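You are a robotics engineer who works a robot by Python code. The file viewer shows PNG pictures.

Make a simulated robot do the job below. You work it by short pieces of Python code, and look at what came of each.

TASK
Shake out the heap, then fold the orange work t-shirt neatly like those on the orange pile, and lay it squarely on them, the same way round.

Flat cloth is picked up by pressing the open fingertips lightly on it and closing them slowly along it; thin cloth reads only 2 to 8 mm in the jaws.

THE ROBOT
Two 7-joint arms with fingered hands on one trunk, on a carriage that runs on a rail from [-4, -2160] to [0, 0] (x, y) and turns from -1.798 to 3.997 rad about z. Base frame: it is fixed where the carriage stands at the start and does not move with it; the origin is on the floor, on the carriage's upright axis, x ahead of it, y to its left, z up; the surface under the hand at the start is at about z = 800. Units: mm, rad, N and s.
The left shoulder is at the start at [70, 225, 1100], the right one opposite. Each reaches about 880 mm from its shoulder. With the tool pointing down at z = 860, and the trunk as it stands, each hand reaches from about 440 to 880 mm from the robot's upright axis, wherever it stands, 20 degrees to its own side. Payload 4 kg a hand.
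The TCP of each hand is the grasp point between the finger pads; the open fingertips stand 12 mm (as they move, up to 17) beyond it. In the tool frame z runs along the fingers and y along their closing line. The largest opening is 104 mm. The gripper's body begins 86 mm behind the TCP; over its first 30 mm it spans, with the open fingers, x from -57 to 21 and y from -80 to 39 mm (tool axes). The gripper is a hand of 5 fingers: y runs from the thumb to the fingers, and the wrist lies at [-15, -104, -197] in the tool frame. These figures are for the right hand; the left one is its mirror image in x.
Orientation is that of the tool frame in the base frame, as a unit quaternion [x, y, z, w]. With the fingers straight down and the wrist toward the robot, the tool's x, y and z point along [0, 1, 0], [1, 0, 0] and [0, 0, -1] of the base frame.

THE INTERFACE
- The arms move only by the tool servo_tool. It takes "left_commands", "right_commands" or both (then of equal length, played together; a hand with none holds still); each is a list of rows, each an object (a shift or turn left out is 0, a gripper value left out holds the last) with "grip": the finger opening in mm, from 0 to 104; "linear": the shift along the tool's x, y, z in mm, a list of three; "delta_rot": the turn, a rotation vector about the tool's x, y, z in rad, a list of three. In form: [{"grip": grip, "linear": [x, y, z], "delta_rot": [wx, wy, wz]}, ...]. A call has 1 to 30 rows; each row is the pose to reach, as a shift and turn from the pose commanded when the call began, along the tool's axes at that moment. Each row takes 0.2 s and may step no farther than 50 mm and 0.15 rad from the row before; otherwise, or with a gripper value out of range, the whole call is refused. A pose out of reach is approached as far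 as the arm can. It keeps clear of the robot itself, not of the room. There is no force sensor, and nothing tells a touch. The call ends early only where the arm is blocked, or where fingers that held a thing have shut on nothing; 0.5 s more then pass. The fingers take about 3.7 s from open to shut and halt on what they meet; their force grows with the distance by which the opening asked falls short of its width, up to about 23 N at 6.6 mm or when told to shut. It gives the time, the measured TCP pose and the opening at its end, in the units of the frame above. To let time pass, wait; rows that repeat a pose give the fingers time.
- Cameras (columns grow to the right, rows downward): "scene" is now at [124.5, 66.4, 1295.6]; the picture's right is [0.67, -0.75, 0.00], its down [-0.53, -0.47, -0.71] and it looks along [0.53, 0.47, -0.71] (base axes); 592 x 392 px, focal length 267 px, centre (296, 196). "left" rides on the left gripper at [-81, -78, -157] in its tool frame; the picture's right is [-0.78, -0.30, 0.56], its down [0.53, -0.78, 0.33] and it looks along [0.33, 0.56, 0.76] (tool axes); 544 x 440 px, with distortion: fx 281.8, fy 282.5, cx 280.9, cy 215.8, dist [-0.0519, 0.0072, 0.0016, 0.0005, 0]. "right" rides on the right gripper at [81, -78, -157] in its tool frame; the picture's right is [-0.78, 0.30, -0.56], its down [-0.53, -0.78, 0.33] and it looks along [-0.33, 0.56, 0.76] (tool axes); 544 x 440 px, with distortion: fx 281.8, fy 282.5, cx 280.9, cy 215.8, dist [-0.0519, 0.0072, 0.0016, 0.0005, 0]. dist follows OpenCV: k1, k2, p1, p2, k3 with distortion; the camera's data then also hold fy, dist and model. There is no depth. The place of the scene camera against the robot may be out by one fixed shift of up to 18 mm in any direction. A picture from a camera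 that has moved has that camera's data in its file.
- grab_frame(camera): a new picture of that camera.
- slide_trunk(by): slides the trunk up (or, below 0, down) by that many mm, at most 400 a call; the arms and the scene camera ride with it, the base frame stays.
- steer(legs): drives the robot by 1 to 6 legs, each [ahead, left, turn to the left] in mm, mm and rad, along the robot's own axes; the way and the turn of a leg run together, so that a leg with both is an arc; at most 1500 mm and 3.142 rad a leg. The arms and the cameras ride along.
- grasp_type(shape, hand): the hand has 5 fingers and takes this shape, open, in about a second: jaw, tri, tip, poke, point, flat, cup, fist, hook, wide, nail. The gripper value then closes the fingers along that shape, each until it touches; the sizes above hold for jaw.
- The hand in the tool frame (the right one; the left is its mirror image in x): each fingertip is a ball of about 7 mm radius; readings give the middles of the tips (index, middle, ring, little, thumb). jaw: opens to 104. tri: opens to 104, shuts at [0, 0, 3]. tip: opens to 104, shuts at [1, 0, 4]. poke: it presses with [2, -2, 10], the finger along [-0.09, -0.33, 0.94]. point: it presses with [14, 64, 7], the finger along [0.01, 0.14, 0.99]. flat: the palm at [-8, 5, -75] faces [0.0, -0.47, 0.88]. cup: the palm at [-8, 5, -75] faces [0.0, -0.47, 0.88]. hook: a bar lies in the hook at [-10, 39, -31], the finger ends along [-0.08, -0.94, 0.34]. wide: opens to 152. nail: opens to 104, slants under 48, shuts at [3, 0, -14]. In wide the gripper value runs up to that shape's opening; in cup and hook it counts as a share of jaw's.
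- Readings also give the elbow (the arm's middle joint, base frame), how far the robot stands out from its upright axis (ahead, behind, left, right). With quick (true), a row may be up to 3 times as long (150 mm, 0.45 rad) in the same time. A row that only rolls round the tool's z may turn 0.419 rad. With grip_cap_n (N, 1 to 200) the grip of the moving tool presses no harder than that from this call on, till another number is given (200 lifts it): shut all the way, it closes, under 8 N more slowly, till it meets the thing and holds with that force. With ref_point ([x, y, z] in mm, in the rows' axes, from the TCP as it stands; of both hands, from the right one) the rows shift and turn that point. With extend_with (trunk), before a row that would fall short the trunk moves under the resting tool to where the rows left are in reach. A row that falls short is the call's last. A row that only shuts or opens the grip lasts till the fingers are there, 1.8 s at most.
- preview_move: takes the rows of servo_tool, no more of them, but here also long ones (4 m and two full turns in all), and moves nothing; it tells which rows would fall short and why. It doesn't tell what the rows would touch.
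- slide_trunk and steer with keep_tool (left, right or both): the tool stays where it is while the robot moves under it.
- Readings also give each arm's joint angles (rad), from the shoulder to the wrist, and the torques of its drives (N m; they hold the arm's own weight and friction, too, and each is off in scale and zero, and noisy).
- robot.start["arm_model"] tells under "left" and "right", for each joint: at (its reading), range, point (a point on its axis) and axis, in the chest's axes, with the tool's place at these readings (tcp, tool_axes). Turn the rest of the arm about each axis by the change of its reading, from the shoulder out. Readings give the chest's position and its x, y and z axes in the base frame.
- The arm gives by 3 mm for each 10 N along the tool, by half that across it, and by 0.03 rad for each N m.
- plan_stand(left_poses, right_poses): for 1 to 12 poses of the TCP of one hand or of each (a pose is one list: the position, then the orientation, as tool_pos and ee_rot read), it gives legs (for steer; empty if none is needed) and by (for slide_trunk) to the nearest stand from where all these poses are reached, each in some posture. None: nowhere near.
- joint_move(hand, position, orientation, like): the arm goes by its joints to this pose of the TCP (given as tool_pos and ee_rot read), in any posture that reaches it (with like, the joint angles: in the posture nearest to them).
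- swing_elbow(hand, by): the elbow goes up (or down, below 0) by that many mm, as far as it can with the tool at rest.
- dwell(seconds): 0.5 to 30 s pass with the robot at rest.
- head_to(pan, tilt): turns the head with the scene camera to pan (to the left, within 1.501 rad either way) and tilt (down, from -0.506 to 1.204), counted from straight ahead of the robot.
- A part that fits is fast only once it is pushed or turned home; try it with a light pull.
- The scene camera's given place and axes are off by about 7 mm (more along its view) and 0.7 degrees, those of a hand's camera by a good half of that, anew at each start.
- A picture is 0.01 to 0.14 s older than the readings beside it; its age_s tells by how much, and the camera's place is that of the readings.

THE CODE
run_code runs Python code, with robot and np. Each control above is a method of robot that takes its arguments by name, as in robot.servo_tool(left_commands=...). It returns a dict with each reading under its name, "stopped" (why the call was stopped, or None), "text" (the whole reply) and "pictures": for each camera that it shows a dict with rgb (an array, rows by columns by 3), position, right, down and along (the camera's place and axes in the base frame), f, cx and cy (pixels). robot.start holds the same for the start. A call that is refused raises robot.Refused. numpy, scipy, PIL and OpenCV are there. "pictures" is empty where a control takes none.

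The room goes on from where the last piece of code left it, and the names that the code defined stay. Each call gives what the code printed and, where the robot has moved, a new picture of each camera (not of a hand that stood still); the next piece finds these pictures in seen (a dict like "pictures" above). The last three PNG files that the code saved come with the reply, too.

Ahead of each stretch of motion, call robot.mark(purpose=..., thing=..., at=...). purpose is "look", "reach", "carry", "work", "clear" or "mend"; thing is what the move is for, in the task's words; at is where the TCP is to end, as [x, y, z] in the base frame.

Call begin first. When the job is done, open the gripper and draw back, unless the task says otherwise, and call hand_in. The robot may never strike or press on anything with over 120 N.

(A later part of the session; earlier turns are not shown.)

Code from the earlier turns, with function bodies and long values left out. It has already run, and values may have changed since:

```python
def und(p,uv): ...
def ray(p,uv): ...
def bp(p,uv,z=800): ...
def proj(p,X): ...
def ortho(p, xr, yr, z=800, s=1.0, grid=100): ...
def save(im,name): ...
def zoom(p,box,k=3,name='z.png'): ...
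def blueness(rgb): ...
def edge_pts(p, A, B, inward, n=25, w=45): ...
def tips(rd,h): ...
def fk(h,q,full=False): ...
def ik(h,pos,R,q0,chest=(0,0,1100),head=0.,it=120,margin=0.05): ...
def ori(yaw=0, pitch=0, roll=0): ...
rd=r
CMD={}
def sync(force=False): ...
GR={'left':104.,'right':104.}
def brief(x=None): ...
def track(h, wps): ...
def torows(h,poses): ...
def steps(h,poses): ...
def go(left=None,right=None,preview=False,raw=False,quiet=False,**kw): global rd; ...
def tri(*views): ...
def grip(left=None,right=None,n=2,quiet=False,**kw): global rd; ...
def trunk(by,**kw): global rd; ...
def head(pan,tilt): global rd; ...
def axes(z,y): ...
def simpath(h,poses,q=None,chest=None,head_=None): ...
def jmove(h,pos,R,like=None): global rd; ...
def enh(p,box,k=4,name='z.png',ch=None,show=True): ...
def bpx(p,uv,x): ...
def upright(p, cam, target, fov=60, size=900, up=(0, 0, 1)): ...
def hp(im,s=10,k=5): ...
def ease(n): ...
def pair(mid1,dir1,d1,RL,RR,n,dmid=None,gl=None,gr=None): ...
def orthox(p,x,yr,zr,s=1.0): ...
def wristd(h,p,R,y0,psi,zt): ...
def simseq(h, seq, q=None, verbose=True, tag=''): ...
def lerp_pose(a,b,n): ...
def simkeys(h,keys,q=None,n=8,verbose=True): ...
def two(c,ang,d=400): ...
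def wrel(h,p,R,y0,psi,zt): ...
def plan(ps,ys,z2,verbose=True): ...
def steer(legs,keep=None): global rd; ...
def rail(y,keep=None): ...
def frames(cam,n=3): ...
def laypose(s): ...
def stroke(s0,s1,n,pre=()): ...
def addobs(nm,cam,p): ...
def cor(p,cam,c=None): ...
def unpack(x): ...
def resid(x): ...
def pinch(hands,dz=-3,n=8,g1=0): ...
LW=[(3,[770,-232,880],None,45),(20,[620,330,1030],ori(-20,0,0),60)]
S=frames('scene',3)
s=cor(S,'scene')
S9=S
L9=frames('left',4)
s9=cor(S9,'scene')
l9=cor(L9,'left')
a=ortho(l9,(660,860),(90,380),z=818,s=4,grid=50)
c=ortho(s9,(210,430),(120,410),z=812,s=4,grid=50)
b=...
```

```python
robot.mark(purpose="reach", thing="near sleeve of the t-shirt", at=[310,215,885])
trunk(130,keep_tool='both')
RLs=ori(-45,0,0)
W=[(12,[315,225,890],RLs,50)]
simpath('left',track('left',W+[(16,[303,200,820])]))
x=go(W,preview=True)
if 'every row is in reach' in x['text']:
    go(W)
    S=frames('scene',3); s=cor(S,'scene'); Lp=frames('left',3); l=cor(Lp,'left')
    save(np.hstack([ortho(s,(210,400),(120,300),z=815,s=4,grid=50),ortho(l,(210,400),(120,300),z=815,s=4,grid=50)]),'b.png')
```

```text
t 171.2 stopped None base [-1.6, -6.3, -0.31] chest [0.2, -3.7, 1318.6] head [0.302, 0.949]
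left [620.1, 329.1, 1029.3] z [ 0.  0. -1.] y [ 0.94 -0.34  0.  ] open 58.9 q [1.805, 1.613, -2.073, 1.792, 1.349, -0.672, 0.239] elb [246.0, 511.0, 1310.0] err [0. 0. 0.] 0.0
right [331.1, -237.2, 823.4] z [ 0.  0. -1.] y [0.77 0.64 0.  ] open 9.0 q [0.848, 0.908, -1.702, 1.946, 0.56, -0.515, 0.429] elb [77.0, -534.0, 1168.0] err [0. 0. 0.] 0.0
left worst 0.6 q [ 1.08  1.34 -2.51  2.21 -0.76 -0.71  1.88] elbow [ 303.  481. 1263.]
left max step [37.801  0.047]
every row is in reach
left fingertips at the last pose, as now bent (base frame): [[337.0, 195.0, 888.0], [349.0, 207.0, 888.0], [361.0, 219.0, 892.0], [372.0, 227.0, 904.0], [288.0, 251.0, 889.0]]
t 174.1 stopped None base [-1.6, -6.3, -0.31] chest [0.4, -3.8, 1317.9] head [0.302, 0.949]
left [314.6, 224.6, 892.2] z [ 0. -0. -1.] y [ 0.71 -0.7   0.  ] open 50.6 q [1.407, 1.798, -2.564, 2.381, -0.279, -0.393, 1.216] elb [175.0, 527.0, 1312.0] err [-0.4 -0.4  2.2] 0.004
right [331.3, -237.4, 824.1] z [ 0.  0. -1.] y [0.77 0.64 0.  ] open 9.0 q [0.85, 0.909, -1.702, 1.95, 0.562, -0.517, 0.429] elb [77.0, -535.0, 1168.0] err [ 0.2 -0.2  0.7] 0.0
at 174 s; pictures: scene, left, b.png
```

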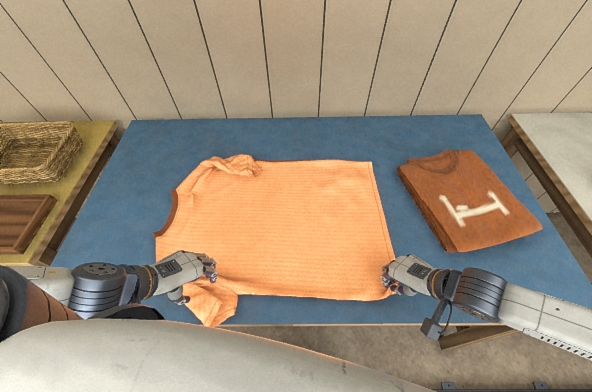

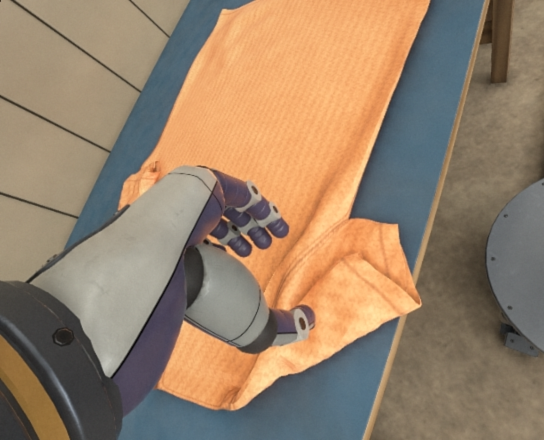

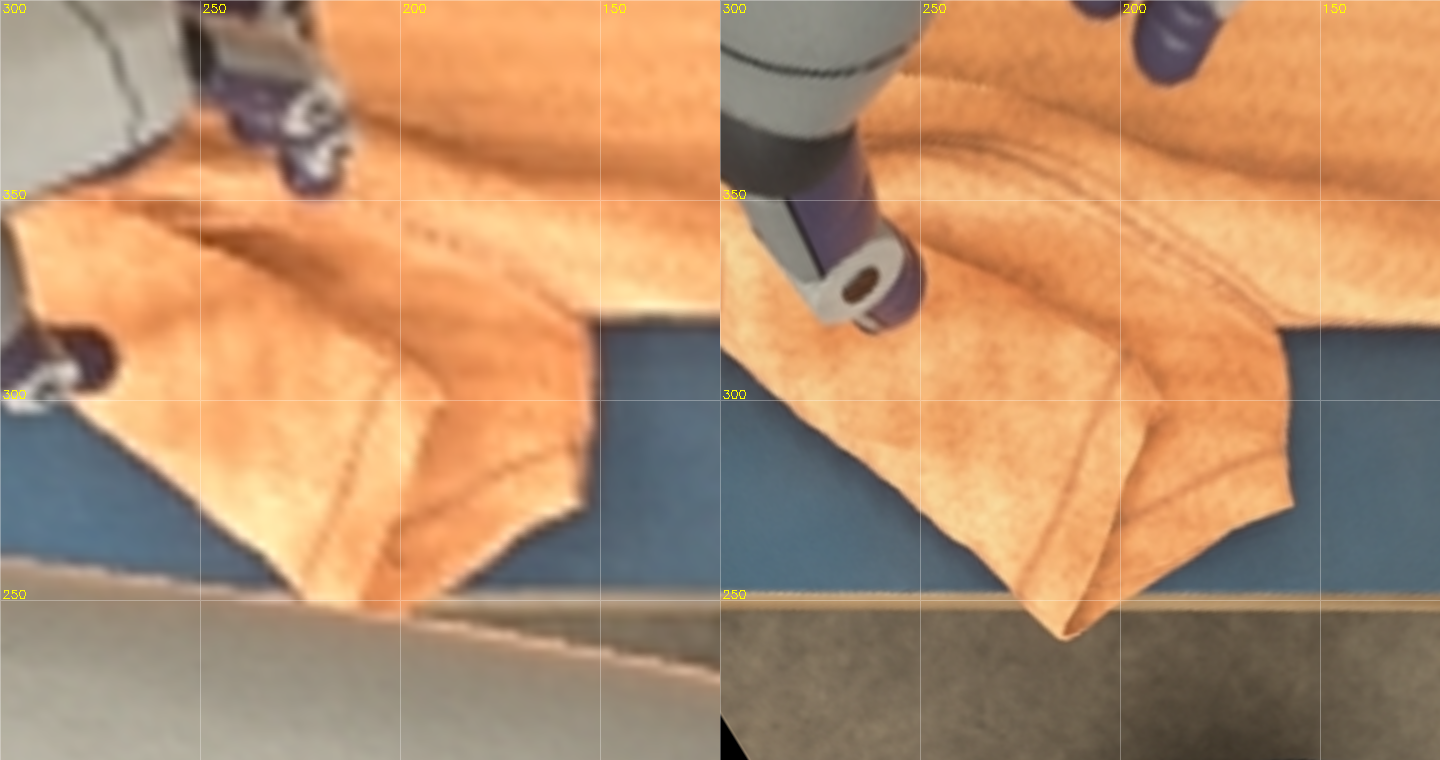

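```python
W=[(3,[299,206,850],None,44),(6,[296,203,819],None,44)]
x=go(W,preview=True)
if 'every row is in reach' in x['text']:
    go(W,quiet=True); pinch(('left',),dz=0,n=6)
```

```text
left max step [18.4  0. ]
every row is in reach
left fingertips at the last pose, as now bent (base frame): [[314.0, 176.0, 817.0], [326.0, 188.0, 817.0], [338.0, 199.0, 821.0], [349.0, 209.0, 833.0], [272.0, 226.0, 818.0]]
t 178.5 stopped None base [-1.6, -6.3, -0.31] chest [0.3, -3.7, 1318.5] head [0.302, 0.949]
left [294.6, 202.5, 821.0] z [-0. -0. -1.] y [ 0.71 -0.7  -0.  ] open 5.1 q [1.002, 1.37, -2.447, 2.218, -0.787, -0.709, 1.871] elb [295.0, 485.0, 1262.0] err [-1.4 -0.5  2. ] 0.004
right [331.1, -237.3, 824.1] z [ 0.  0. -1.] y [0.77 0.64 0.  ] open 9.0 q [0.848, 0.909, -1.702, 1.948, 0.562, -0.517, 0.429] elb [77.0, -534.0, 1168.0] err [ 0.  -0.1  0.7] 0.0
left [[-8.3, 9.4, 2.9], [11.3, 5.7, 1.9], [26.9, 6.0, -0.3], [42.7, 7.5, -12.3], [-0.5, 5.0, -2.5]]
at 179 s; pictures: scene, left
```

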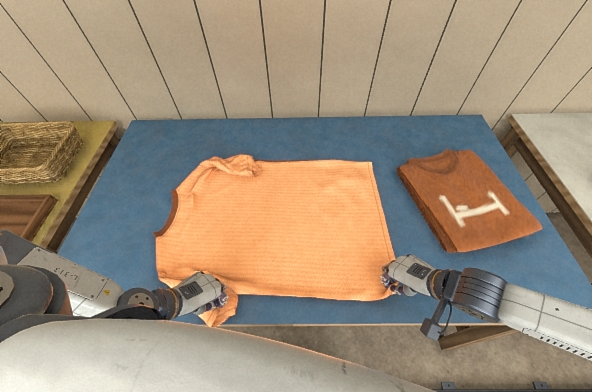

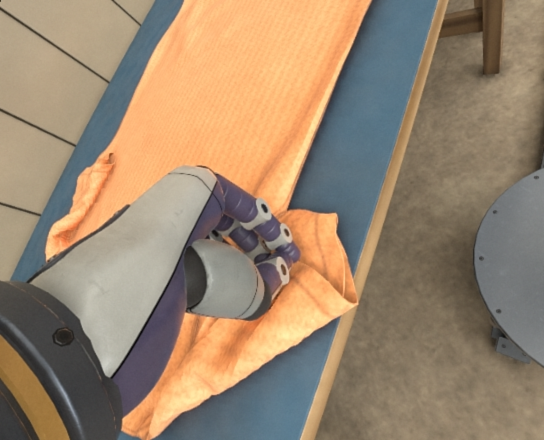

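```python
robot.mark(purpose="work", thing="fold the near side in", at=[310,262,930])
W=[(2,[297,210,845],None),(7,[315,262,935],ori(-55,0,0))]
x=go(W,preview=True)
if 'every row is in reach' in x['text']: go(W)
```

```text
left max step [25.     0.045]
every row is in reach
left fingertips at the last pose, as now bent (base frame): [[314.0, 251.0, 933.0], [327.0, 264.0, 935.0], [340.0, 274.0, 937.0], [354.0, 280.0, 949.0], [317.0, 257.0, 940.0]]
t 180.6 stopped None base [-1.6, -6.3, -0.31] chest [0.3, -3.7, 1317.9] head [0.302, 0.949]
left [314.5, 261.8, 937.6] z [-0. -0. -1.] y [ 0.57 -0.82  0.  ] open 3.0 q [0.705, 1.936, -1.822, 2.388, -0.382, -0.091, 1.302] elb [169.0, 519.0, 1393.0] err [-0.5 -0.2  2.6] 0.004
right [331.2, -237.3, 824.1] z [ 0.  0. -1.] y [0.77 0.64 0.  ] open 9.0 q [0.85, 0.909, -1.702, 1.95, 0.562, -0.517, 0.429] elb [77.0, -535.0, 1168.0] err [ 0.1 -0.1  0.7] 0.0
at 181 s; pictures: scene, left
```

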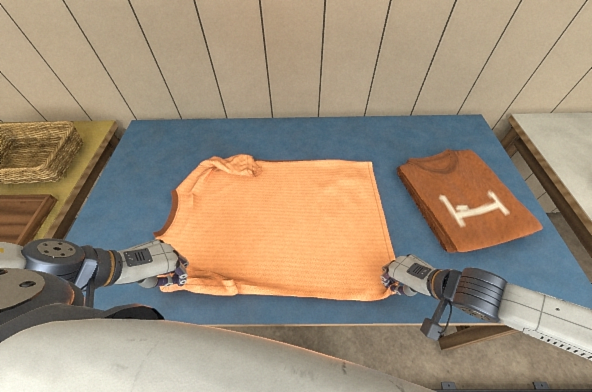

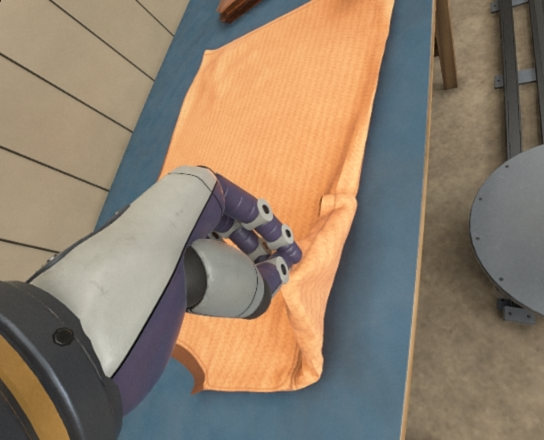

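```python
LW=[(4,[375,260,980],ori(-40,0,0)),(8,[460,256,985],ori(-18,0,0)),(12,[560,252,930],ori(5,0,0)),(17,[645,249,840],ori(22,0,0))]
RW=[(4,[358,-239,866],ori(30,0,0)),(8,[408,-241,882],ori(15,0,0)),(12,[456,-243,864],ori(0,0,0)),(17,[488,-244,830],ori(-12,0,0))]
simpath('left',track('left',LW)); simpath('right',track('right',RW))
x=go(LW,RW,preview=True)
if 'every row is in reach' in x['text']:
    robot.mark(purpose="work", thing="fold the near side in", at=[645,249,840])
    go(LW,RW)
    S=frames('scene',3); s=cor(S,'scene')
    save(ortho(s,(250,900),(-350,500),z=808,s=1.5,grid=50),'b.png')
```

```text
left worst 0.1 q [ 0.47  0.99 -0.9   1.57  0.36 -1.07  1.44] elbow [ 315.  422. 1146.]
right worst 0.8 q [ 0.75  0.52 -1.37  1.63  0.25 -1.09  1.21] elbow [ 152. -449. 1098.]
left max step [30.306  0.105]
right max step [15.08   0.068]
every row is in reach
left fingertips at the last pose, as now bent (base frame): [[655.0, 245.0, 837.0], [645.0, 262.0, 839.0], [638.0, 276.0, 841.0], [633.0, 291.0, 853.0], [649.0, 251.0, 844.0]]
right fingertips at the last pose, as now bent (base frame): [[503.0, -241.0, 826.0], [497.0, -257.0, 827.0], [491.0, -273.0, 829.0], [489.0, -288.0, 843.0], [488.0, -242.0, 831.0]]
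t 186.0 stopped None base [-1.6, -6.3, -0.31] chest [0.3, -3.8, 1318.5] head [0.302, 0.949]
left [644.1, 249.2, 841.1] z [-0.01 -0.   -1.  ] y [ 0.93  0.37 -0.01] open 3.0 q [0.442, 0.995, -0.867, 1.574, 0.361, -1.077, 1.421] elb [313.0, 422.0, 1145.0] err [-0.9  0.2  1.1] 0.006
right [488.0, -243.6, 830.0] z [-0.01  0.   -1.  ] y [ 0.98 -0.2  -0.01] open 9.0 q [0.744, 0.513, -1.356, 1.623, 0.251, -1.089, 1.189] elb [151.0, -447.0, 1096.0] err [0.  0.4 0. ] 0.007
at 186 s; pictures: scene, right, left, b.png
```

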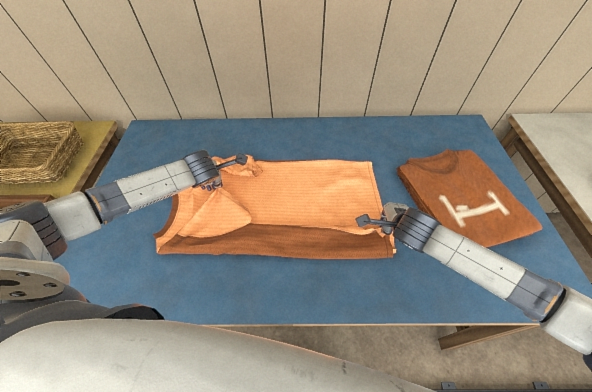

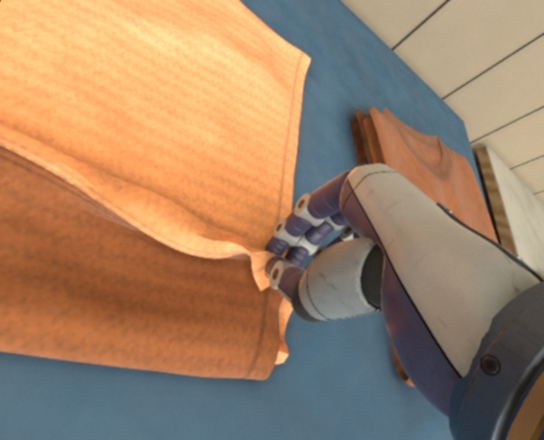

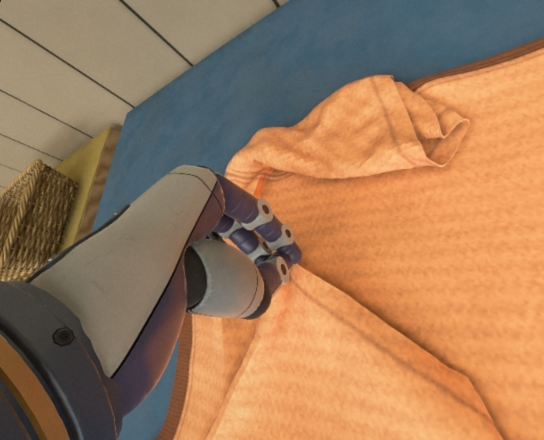

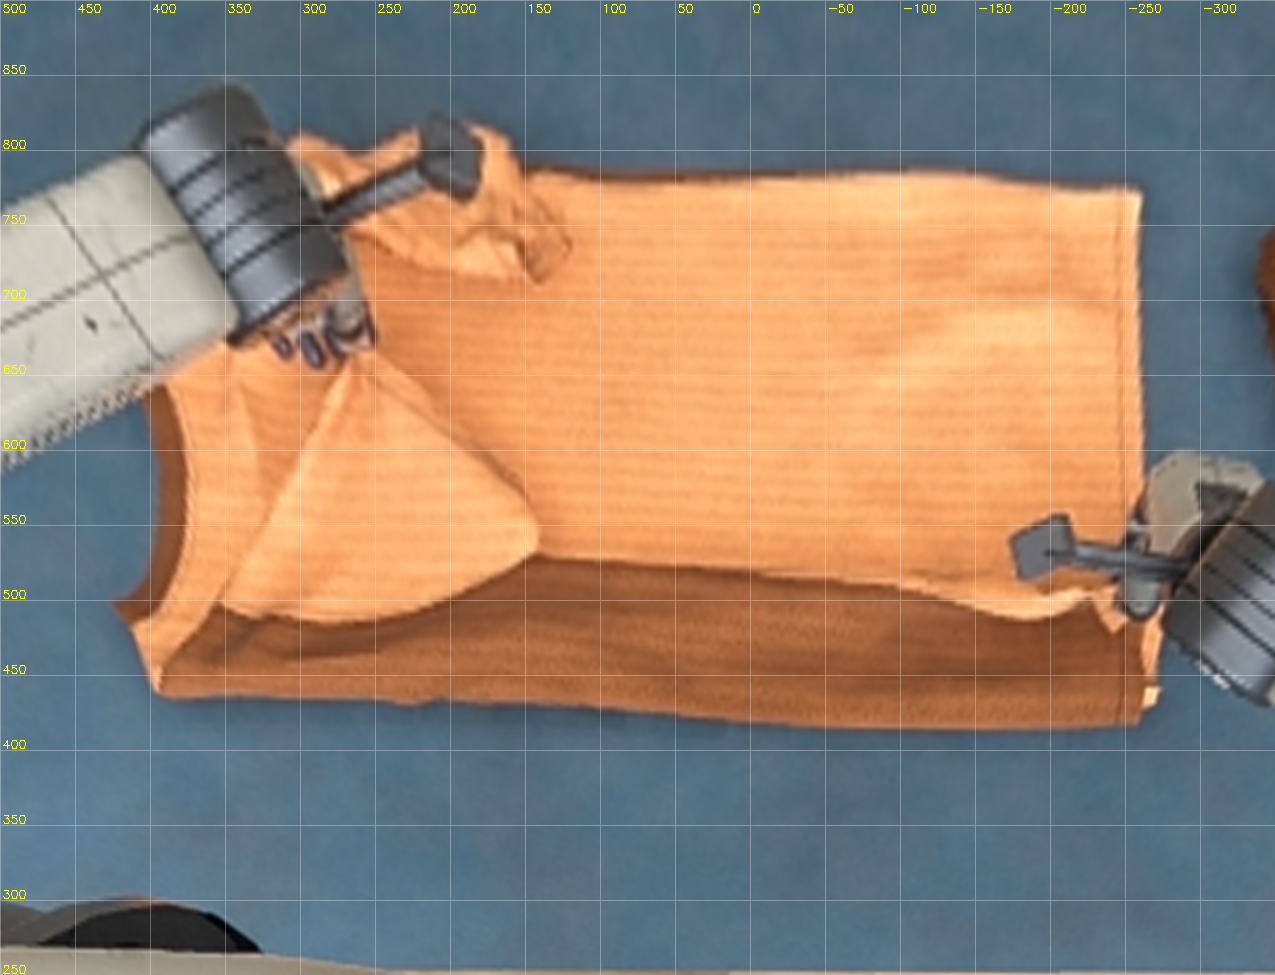

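```python
go([(3,[655,250,826],None)],[(3,[491,-245,825],None)],quiet=True)
robot.mark(purpose="clear", thing="let go of the near flap", at=[670,250,900])
grip(left=30,right=34,n=1,quiet=True)
go([(5,[668,250,905],None,44)],[(5,[500,-250,900],None,50)])
S=frames('scene',3); s=cor(S,'scene'); Lp=frames('left',3); l=cor(Lp,'left')
save(ortho(s,(350,900),(-350,500),z=808,s=1.5,grid=50),'b.png')
save(np.hstack([ortho(s,(660,840),(100,280),z=822,s=4,grid=50),ortho(l,(660,840),(100,280),z=822,s=4,grid=50)]),'c.png')
```

```text
t 189.8 stopped None base [-1.6, -6.3, -0.31] chest [0.2, -3.8, 1318.5] head [0.302, 0.949]
left [666.9, 250.6, 905.7] z [-0.01 -0.   -1.  ] y [ 0.93  0.37 -0.01] open 42.3 q [0.545, 1.047, -0.84, 1.632, 0.478, -1.173, 1.33] elb [326.0, 429.0, 1169.0] err [-1.1  0.6  0.7] 0.006
right [499.9, -250.1, 900.0] z [-0.  0. -1.] y [ 0.98 -0.2  -0.  ] open 48.8 q [0.855, 0.555, -1.326, 1.745, 0.379, -1.208, 1.145] elb [165.0, -465.0, 1126.0] err [-0.1 -0.1  0. ] 0.006
at 190 s; pictures: scene, right, left, b.png, c.png
```

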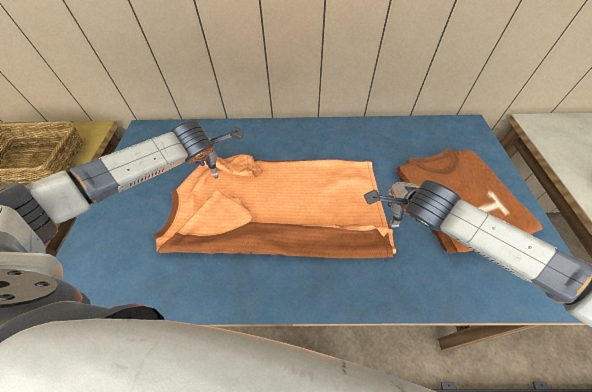

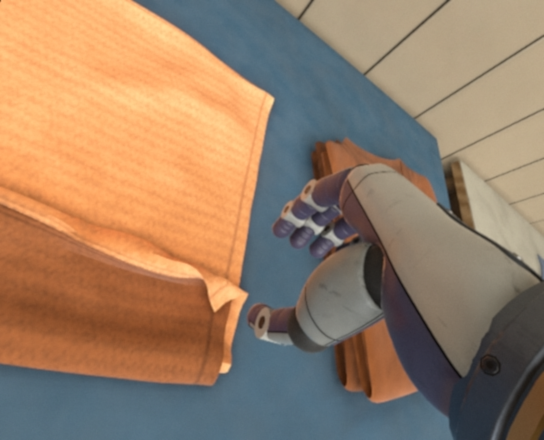

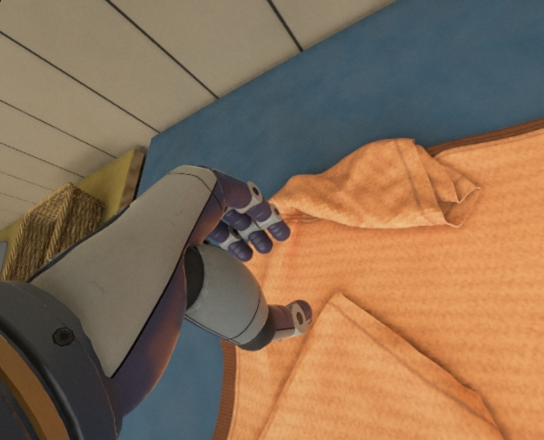

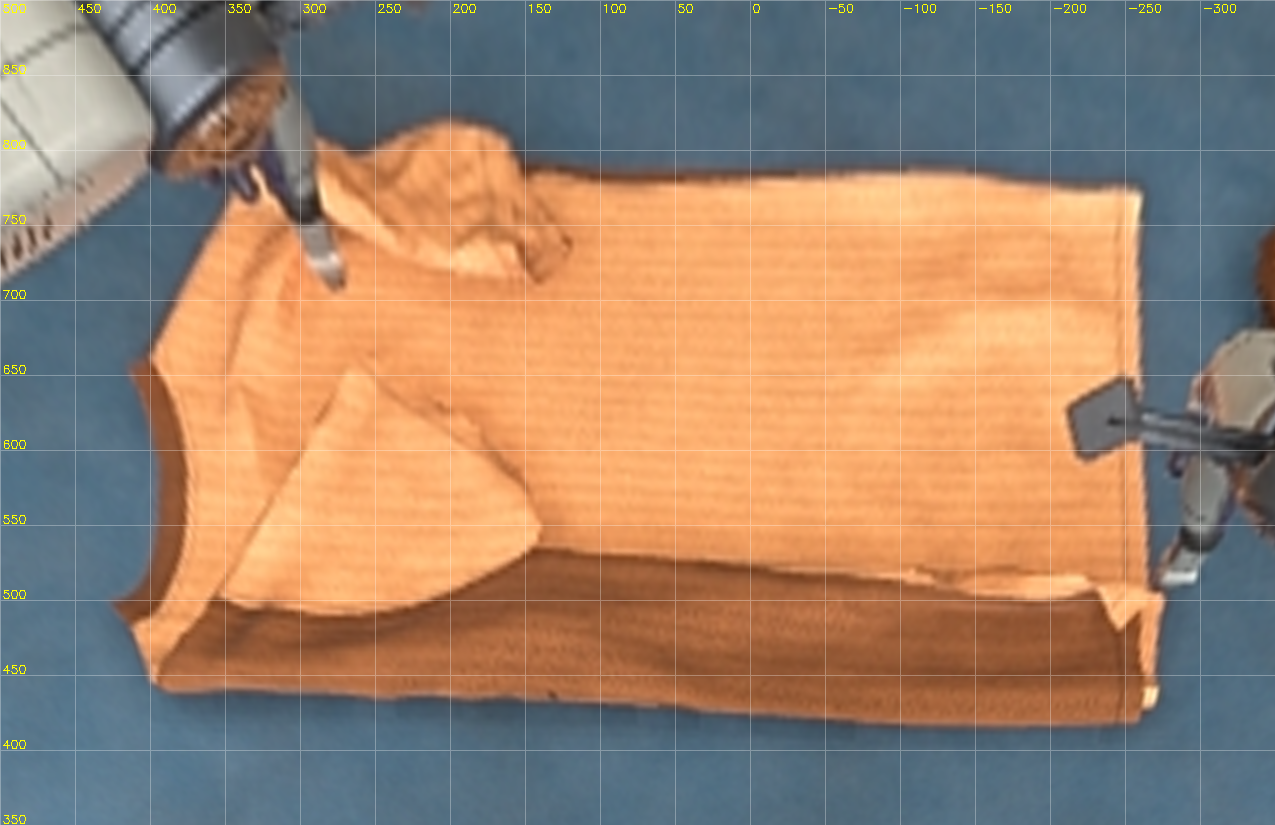

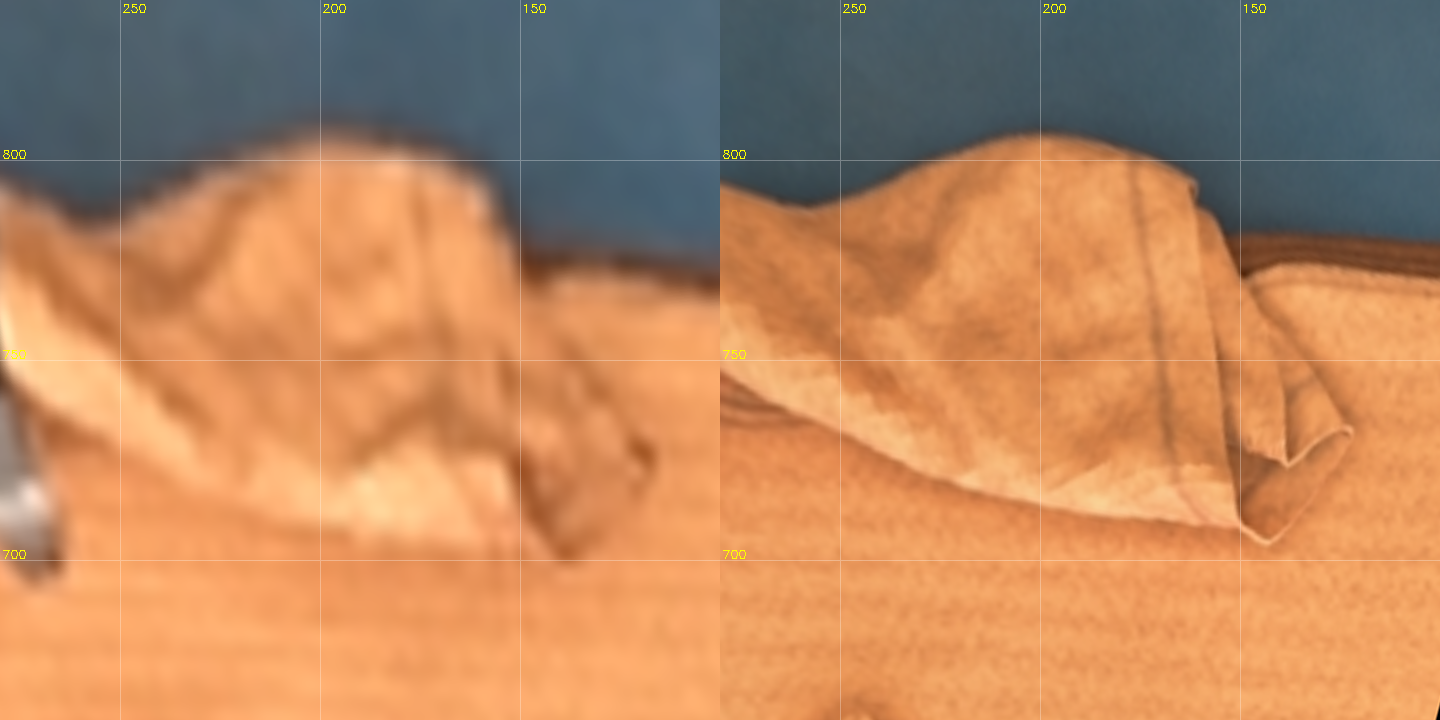

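```python
robot.mark(purpose="reach", thing="far sleeve and far hem corner", at=[797,178,820])
steer([[0,0,0.27]],keep='both')
trunk(-200,keep_tool='both')
head(0.05,0.8)
pl=np.array([797,176,820.]); pr=np.array([762,-243,812.])
LW=[(7,pl+[-5,5,60],ori(-5,0,0),42),(11,pl,None,42)]; RW=[(8,pr+[0,0,55],ori(-20,0,0),52),(11,pr,None,52)]
x=go(LW,RW,preview=True)
```

```text
t 192.6 stopped None base [2.1, -1.8, -0.047] chest [0.2, -4.0, 1318.4] head [0.302, 0.949]
left [668.3, 249.1, 905.8] z [-0.01 -0.   -1.  ] y [ 0.93  0.37 -0.01] open 42.3 q [0.785, 0.635, -0.955, 1.393, 0.398, -1.213, 1.115] elb [297.0, 397.0, 1126.0] err [0. 0. 0.] 0.0
right [499.9, -251.3, 899.9] z [ 0.  0. -1.] y [ 0.98 -0.2  -0.  ] open 48.8 q [0.719, 0.906, -1.237, 1.96, 0.339, -1.215, 1.332] elb [201.0, -493.9, 1154.0] err [0. 0. 0.] 0.0
t 196.1 stopped None base [2.1, -1.8, -0.047] chest [0.3, -3.7, 1120.4] head [0.302, 0.949]
left [668.5, 249.8, 906.6] z [-0.01 -0.   -1.  ] y [ 0.93  0.37 -0.01] open 42.3 q [1.052, 0.7, -0.841, 1.607, 0.602, -1.611, 0.998] elb [331.0, 414.0, 998.0] err [0. 0. 0.] 0.0
right [500.0, -251.1, 900.9] z [ 0.  0. -1.] y [ 0.98 -0.2  -0.  ] open 49.0 q [1.045, 0.972, -1.035, 2.199, 0.771, -1.592, 1.203] elb [230.0, -511.0, 1026.0] err [0. 0. 0.] 0.0
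left max step [26.011  0.087]
right max step [42.237  0.023]
every row is in reach
left fingertips at the last pose, as now bent (base frame): [[825.0, 167.0, 815.0], [827.0, 184.0, 815.0], [828.0, 201.0, 819.0], [833.0, 215.0, 832.0], [767.0, 179.0, 816.0]]
right fingertips at the last pose, as now bent (base frame): [[794.0, -249.0, 807.0], [788.0, -265.0, 807.0], [782.0, -281.0, 811.0], [780.0, -296.0, 823.0], [731.0, -232.0, 808.0]]
at 197 s; pictures: scene
```

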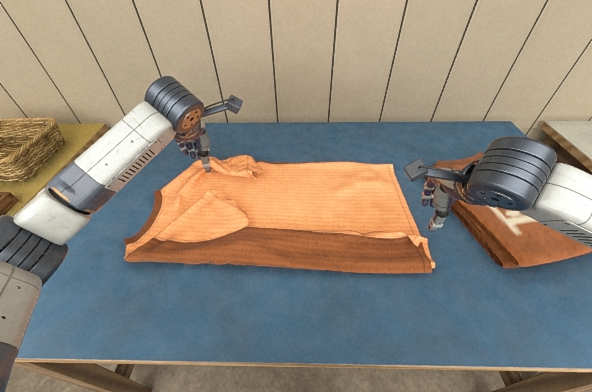

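```python
RRh=ori(-10,0,0); pr=np.array([774,-244,812.]); pl=np.array([799,176,820.])
LW=[(7,pl+[-3,3,60],ori(-5,0,0),42),(12,pl,None,42)]; RW=[(9,pr+[0,0,50],RRh,42),(12,pr,None,42)]
go(LW,RW)
def closerows(h,dz=0,n=7,anchor=0,g1=0,tail=2):
    # anchor=-1: thumb stays put, +1: fingers stay put
    p,R=CMD[h]; g=GR[h]; y=R.apply([0,1,0]); y[2]=0; out=[(p+[0,0,dz],R,g)]
    for i in range(n):
        gi=g+(g1-g)*(i+1)/n; out.append((p+[0,0,dz]+anchor*y*(g-max(gi,4))/2,R,gi))
    return out+[out[-1]]*tail
go(closerows('left',0),closerows('right',-2,anchor=-1),raw=True)
print(rd['left_fingertips'],rd['right_fingertips'])
```

```text
t 200.1 stopped None base [2.1, -1.8, -0.047] chest [-0.4, -3.7, 1119.1] head [0.051, 0.798]
left [798.6, 175.5, 820.0] z [ 0. -0. -1.] y [ 1.   -0.09  0.  ] open 42.3 q [1.166, 0.318, -0.881, 0.792, 0.724, -1.035, 0.312] elb [391.0, 295.0, 1002.0] err [-0.4 -0.5  0. ] 0.003
right [773.9, -244.3, 813.0] z [ 0.  0. -1.] y [ 0.99 -0.17  0.  ] open 41.9 q [1.208, 0.333, -1.086, 0.841, 0.712, -1.052, 0.637] elb [364.0, -340.0, 1012.0] err [-0.1 -0.3  1. ] 0.002
t 203.1 stopped None base [2.1, -1.8, -0.047] chest [-0.2, -3.7, 1119.0] head [0.051, 0.798]
left [798.3, 175.6, 819.4] z [ 0. -0. -1.] y [ 1.   -0.09  0.  ] open 5.3 q [1.175, 0.328, -0.918, 0.796, 0.75, -1.026, 0.325] elb [391.0, 298.0, 1004.0] err [-0.7 -0.4 -0.6] 0.003
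right [754.9, -241.5, 811.0] z [ 0. -0. -1.] y [ 0.98 -0.17  0.  ] open 5.3 q [1.185, 0.403, -1.126, 0.988, 0.709, -1.089, 0.723] elb [354.0, -362.0, 1007.0] err [-0.4 -0.8  1. ] 0.002
[[-5.6, 11.1, 4.2], [10.4, 8.7, 2.5], [27.8, 5.7, -0.2], [42.9, 7.4, -13.0], [-0.1, -1.1, 0.7]] [[6.4, 9.2, 5.0], [-11.9, 7.8, 2.4], [-27.5, 4.0, 2.1], [-43.0, 6.3, -11.7], [-0.7, -3.0, 0.5]]
at 203 s; pictures: scene, right, left
```

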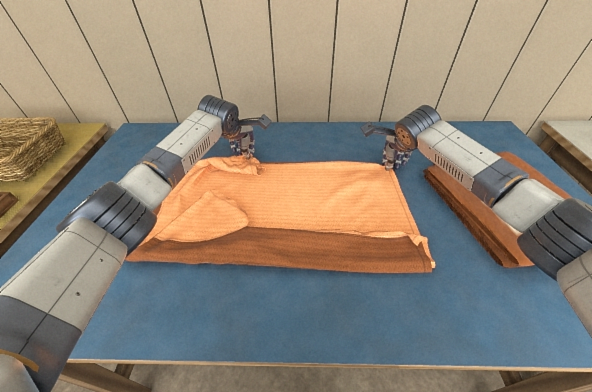

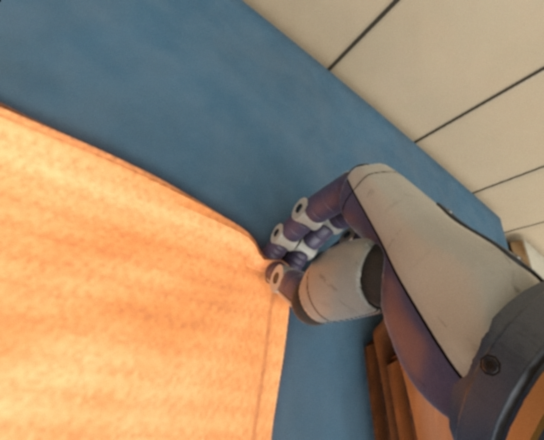

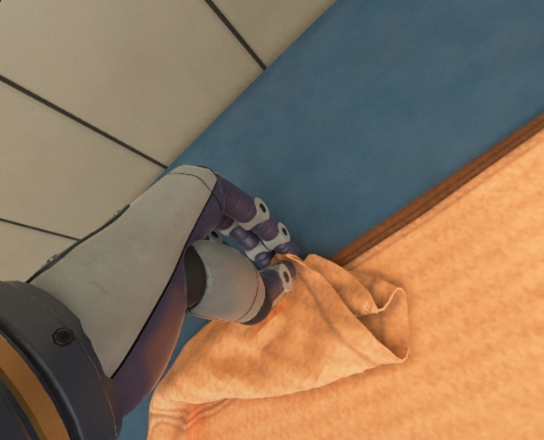

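```python
robot.mark(purpose="work", thing="fold the far side in", at=[850,232,930])
LW=[(2,[803,182,845],None),(8,[852,232,925],ori(0,25,0))]; RW=[(3,[755,-242,820],None),(8,[745,-243,845],None)]
x=go(LW,RW,preview=True)
if 'every row is in reach' in x['text']:
    go(LW,RW)
```

```text
left max step [21.369  0.094]
right max step [6.407 0.   ]
every row is in reach
left fingertips at the last pose, as now bent (base frame): [[864.0, 225.0, 925.0], [861.0, 242.0, 925.0], [857.0, 259.0, 926.0], [853.0, 274.0, 939.0], [851.0, 231.0, 924.0]]
right fingertips at the last pose, as now bent (base frame): [[755.0, -239.0, 840.0], [751.0, -256.0, 842.0], [744.0, -272.0, 843.0], [743.0, -287.0, 856.0], [742.0, -243.0, 844.0]]
t 205.2 stopped None base [2.1, -1.8, -0.047] chest [0.2, -3.7, 1119.0] head [0.051, 0.798]
left [851.6, 231.1, 924.2] z [ 0.42 -0.   -0.91] y [ 0.91 -0.    0.42] open 1.8 q [1.15, 0.475, -0.841, 1.009, 0.494, -0.784, 0.529] elb [374.0, 347.0, 1005.0] err [-0.4 -0.9 -0.8] 0.003
right [744.7, -243.4, 844.2] z [-0. -0. -1.] y [ 0.99 -0.17  0.  ] open 0.0 q [1.208, 0.45, -1.105, 1.094, 0.723, -1.176, 0.735] elb [350.0, -377.0, 1016.0] err [-0.3 -0.4 -0.8] 0.003
at 205 s; pictures: scene, right, left
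```

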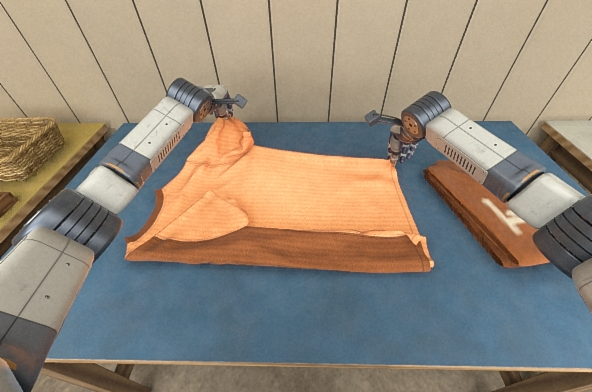

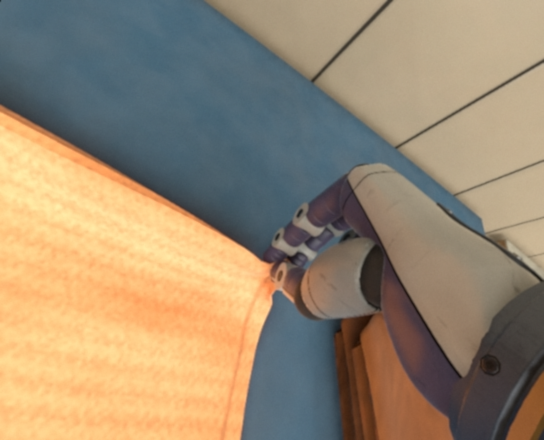

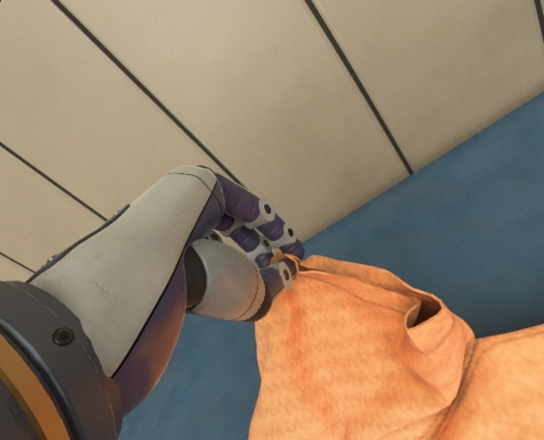

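```python
LW=[(4,[800,240,985],ori(-10,15,0)),(8,[700,248,1000],ori(-25,5,0)),(12,[600,254,950],ori(-42,0,0)),(18,[508,258,848],ori(-58,0,0))]
RW=[(4,[722,-243,864],ori(-6,0,0)),(8,[690,-244,872],ori(0,0,0)),(12,[655,-245,860],ori(5,0,0)),(18,[626,-246,832],ori(10,0,0))]
simpath('left',track('left',LW)); simpath('right',track('right',RW))
x=go(LW,RW,preview=True)
if 'every row is in reach' in x['text']:
    robot.mark(purpose="work", thing="fold the far side in", at=[508,258,848])
    go(LW,RW)
    S=frames('scene',3); s=cor(S,'scene')
    save(ortho(s,(350,900),(-350,500),z=810,s=1.5,grid=50),'b.png')
```

```text
left worst 0.7 q [ 0.67  1.19 -0.71  1.91  1.56 -1.08 -0.45] elbow [ 194.  523. 1020.]
right worst 0.3 q [ 1.04  0.79 -1.08  1.65  0.87 -1.13  0.59] elbow [ 271. -471.  999.]
left max step [29.262  0.081]
right max step [9.694 0.027]
every row is in reach
left fingertips at the last pose, as now bent (base frame): [[504.0, 245.0, 843.0], [521.0, 258.0, 844.0], [533.0, 270.0, 847.0], [546.0, 276.0, 860.0], [507.0, 257.0, 847.0]]
right fingertips at the last pose, as now bent (base frame): [[633.0, -240.0, 826.0], [636.0, -257.0, 827.0], [633.0, -274.0, 830.0], [637.0, -287.0, 843.0], [626.0, -249.0, 831.0]]
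t 210.0 stopped None base [2.1, -1.8, -0.047] chest [0.1, -3.8, 1118.8] head [0.051, 0.798]
left [507.0, 257.2, 847.4] z [-0. -0. -1.] y [ 0.53 -0.85 -0.  ] open 0.2 q [0.688, 1.19, -0.73, 1.909, 1.559, -1.072, -0.443] elb [194.0, 524.0, 1021.0] err [-1.  -0.8 -0.6] 0.005
right [625.8, -246.0, 831.5] z [ 0. -0. -1.] y [0.98 0.18 0.  ] open 0.0 q [1.04, 0.794, -1.087, 1.656, 0.867, -1.127, 0.588] elb [270.0, -472.0, 1000.0] err [-0.2  0.  -0.5] 0.006
at 210 s; pictures: scene, right, left, b.png
```

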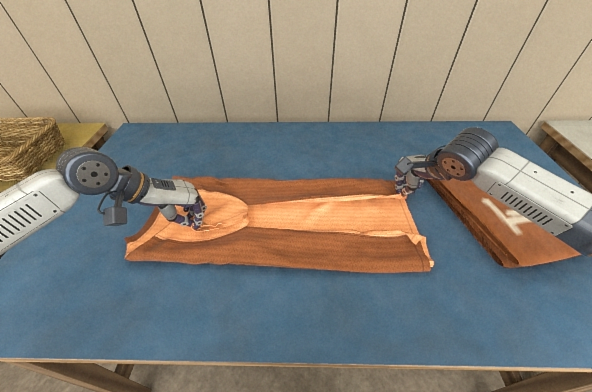

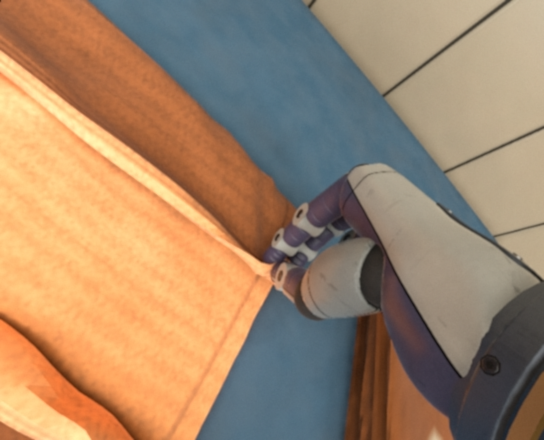

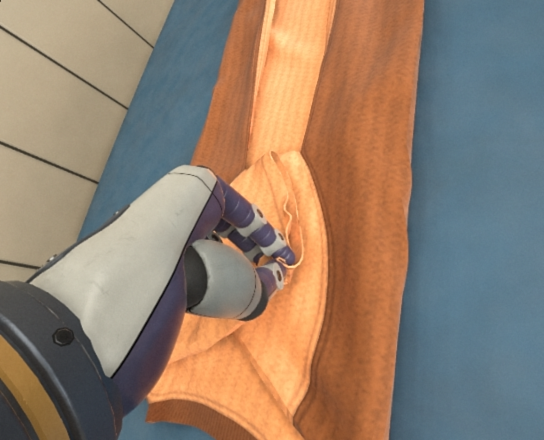

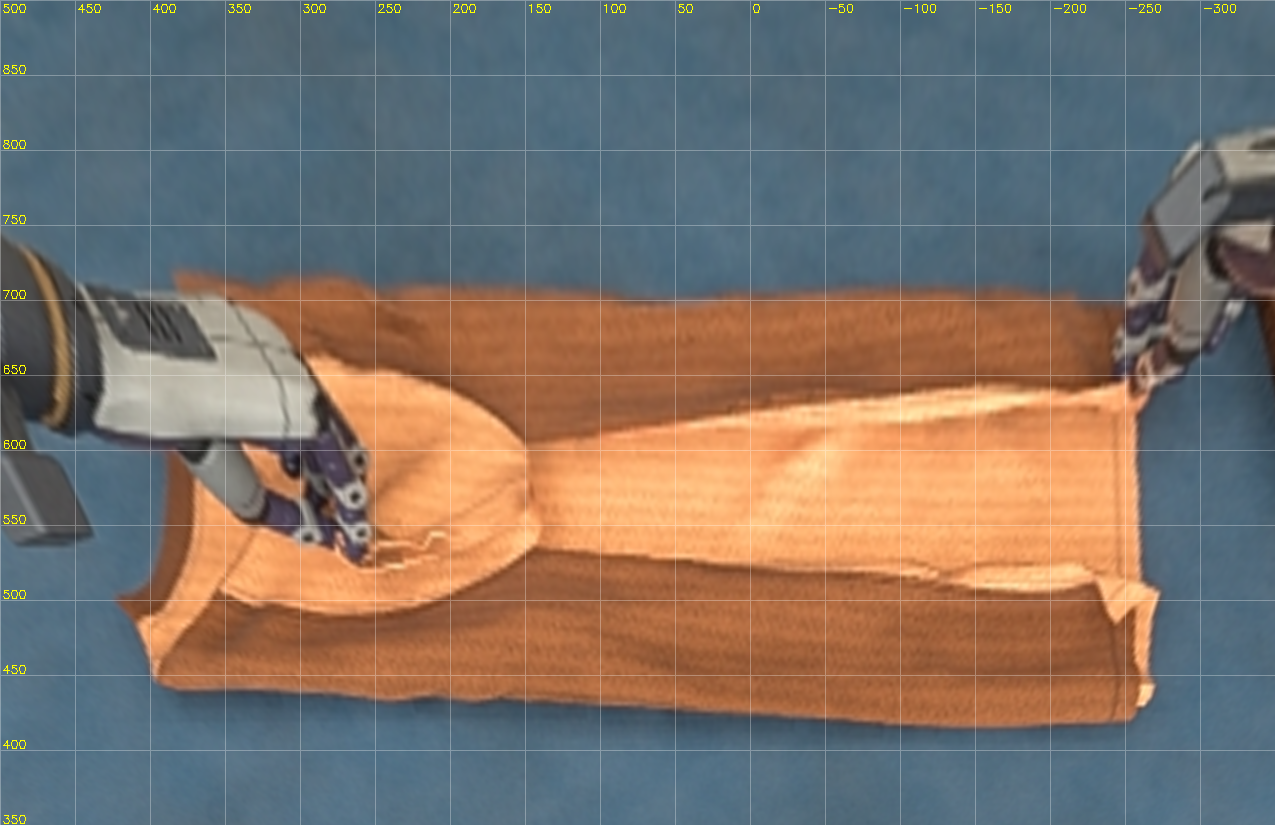

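```python
go([(5,[495,258,833],None)],[(5,[588,-246,825],None)])
S=frames('scene',3); s=cor(S,'scene'); Rp=frames('right',2); Lp=frames('left',2)
save(np.vstack([ortho(s,(380,760),(-350,500),z=812,s=1.5,grid=50),ortho(cor(Rp,'right'),(380,760),(-350,500),z=812,s=1.5,grid=50)]),'b.png')
```

```text
t 212.9 stopped None base [2.1, -1.8, -0.047] chest [0.4, -3.8, 1118.8] head [0.051, 0.798]
left [495.2, 257.4, 831.8] z [-0. -0. -1.] y [ 0.53 -0.85 -0.  ] open 0.2 q [0.635, 1.218, -0.737, 1.941, 1.546, -1.016, -0.445] elb [184.0, 528.0, 1023.0] err [ 0.2 -0.6 -1.2] 0.005
right [588.6, -246.5, 824.3] z [ 0. -0. -1.] y [0.98 0.18 0.  ] open 0.0 q [0.979, 0.871, -1.08, 1.803, 0.827, -1.14, 0.667] elb [247.1, -489.0, 997.0] err [ 0.6 -0.5 -0.7] 0.005
at 214 s; pictures: scene, right, left, b.png
```

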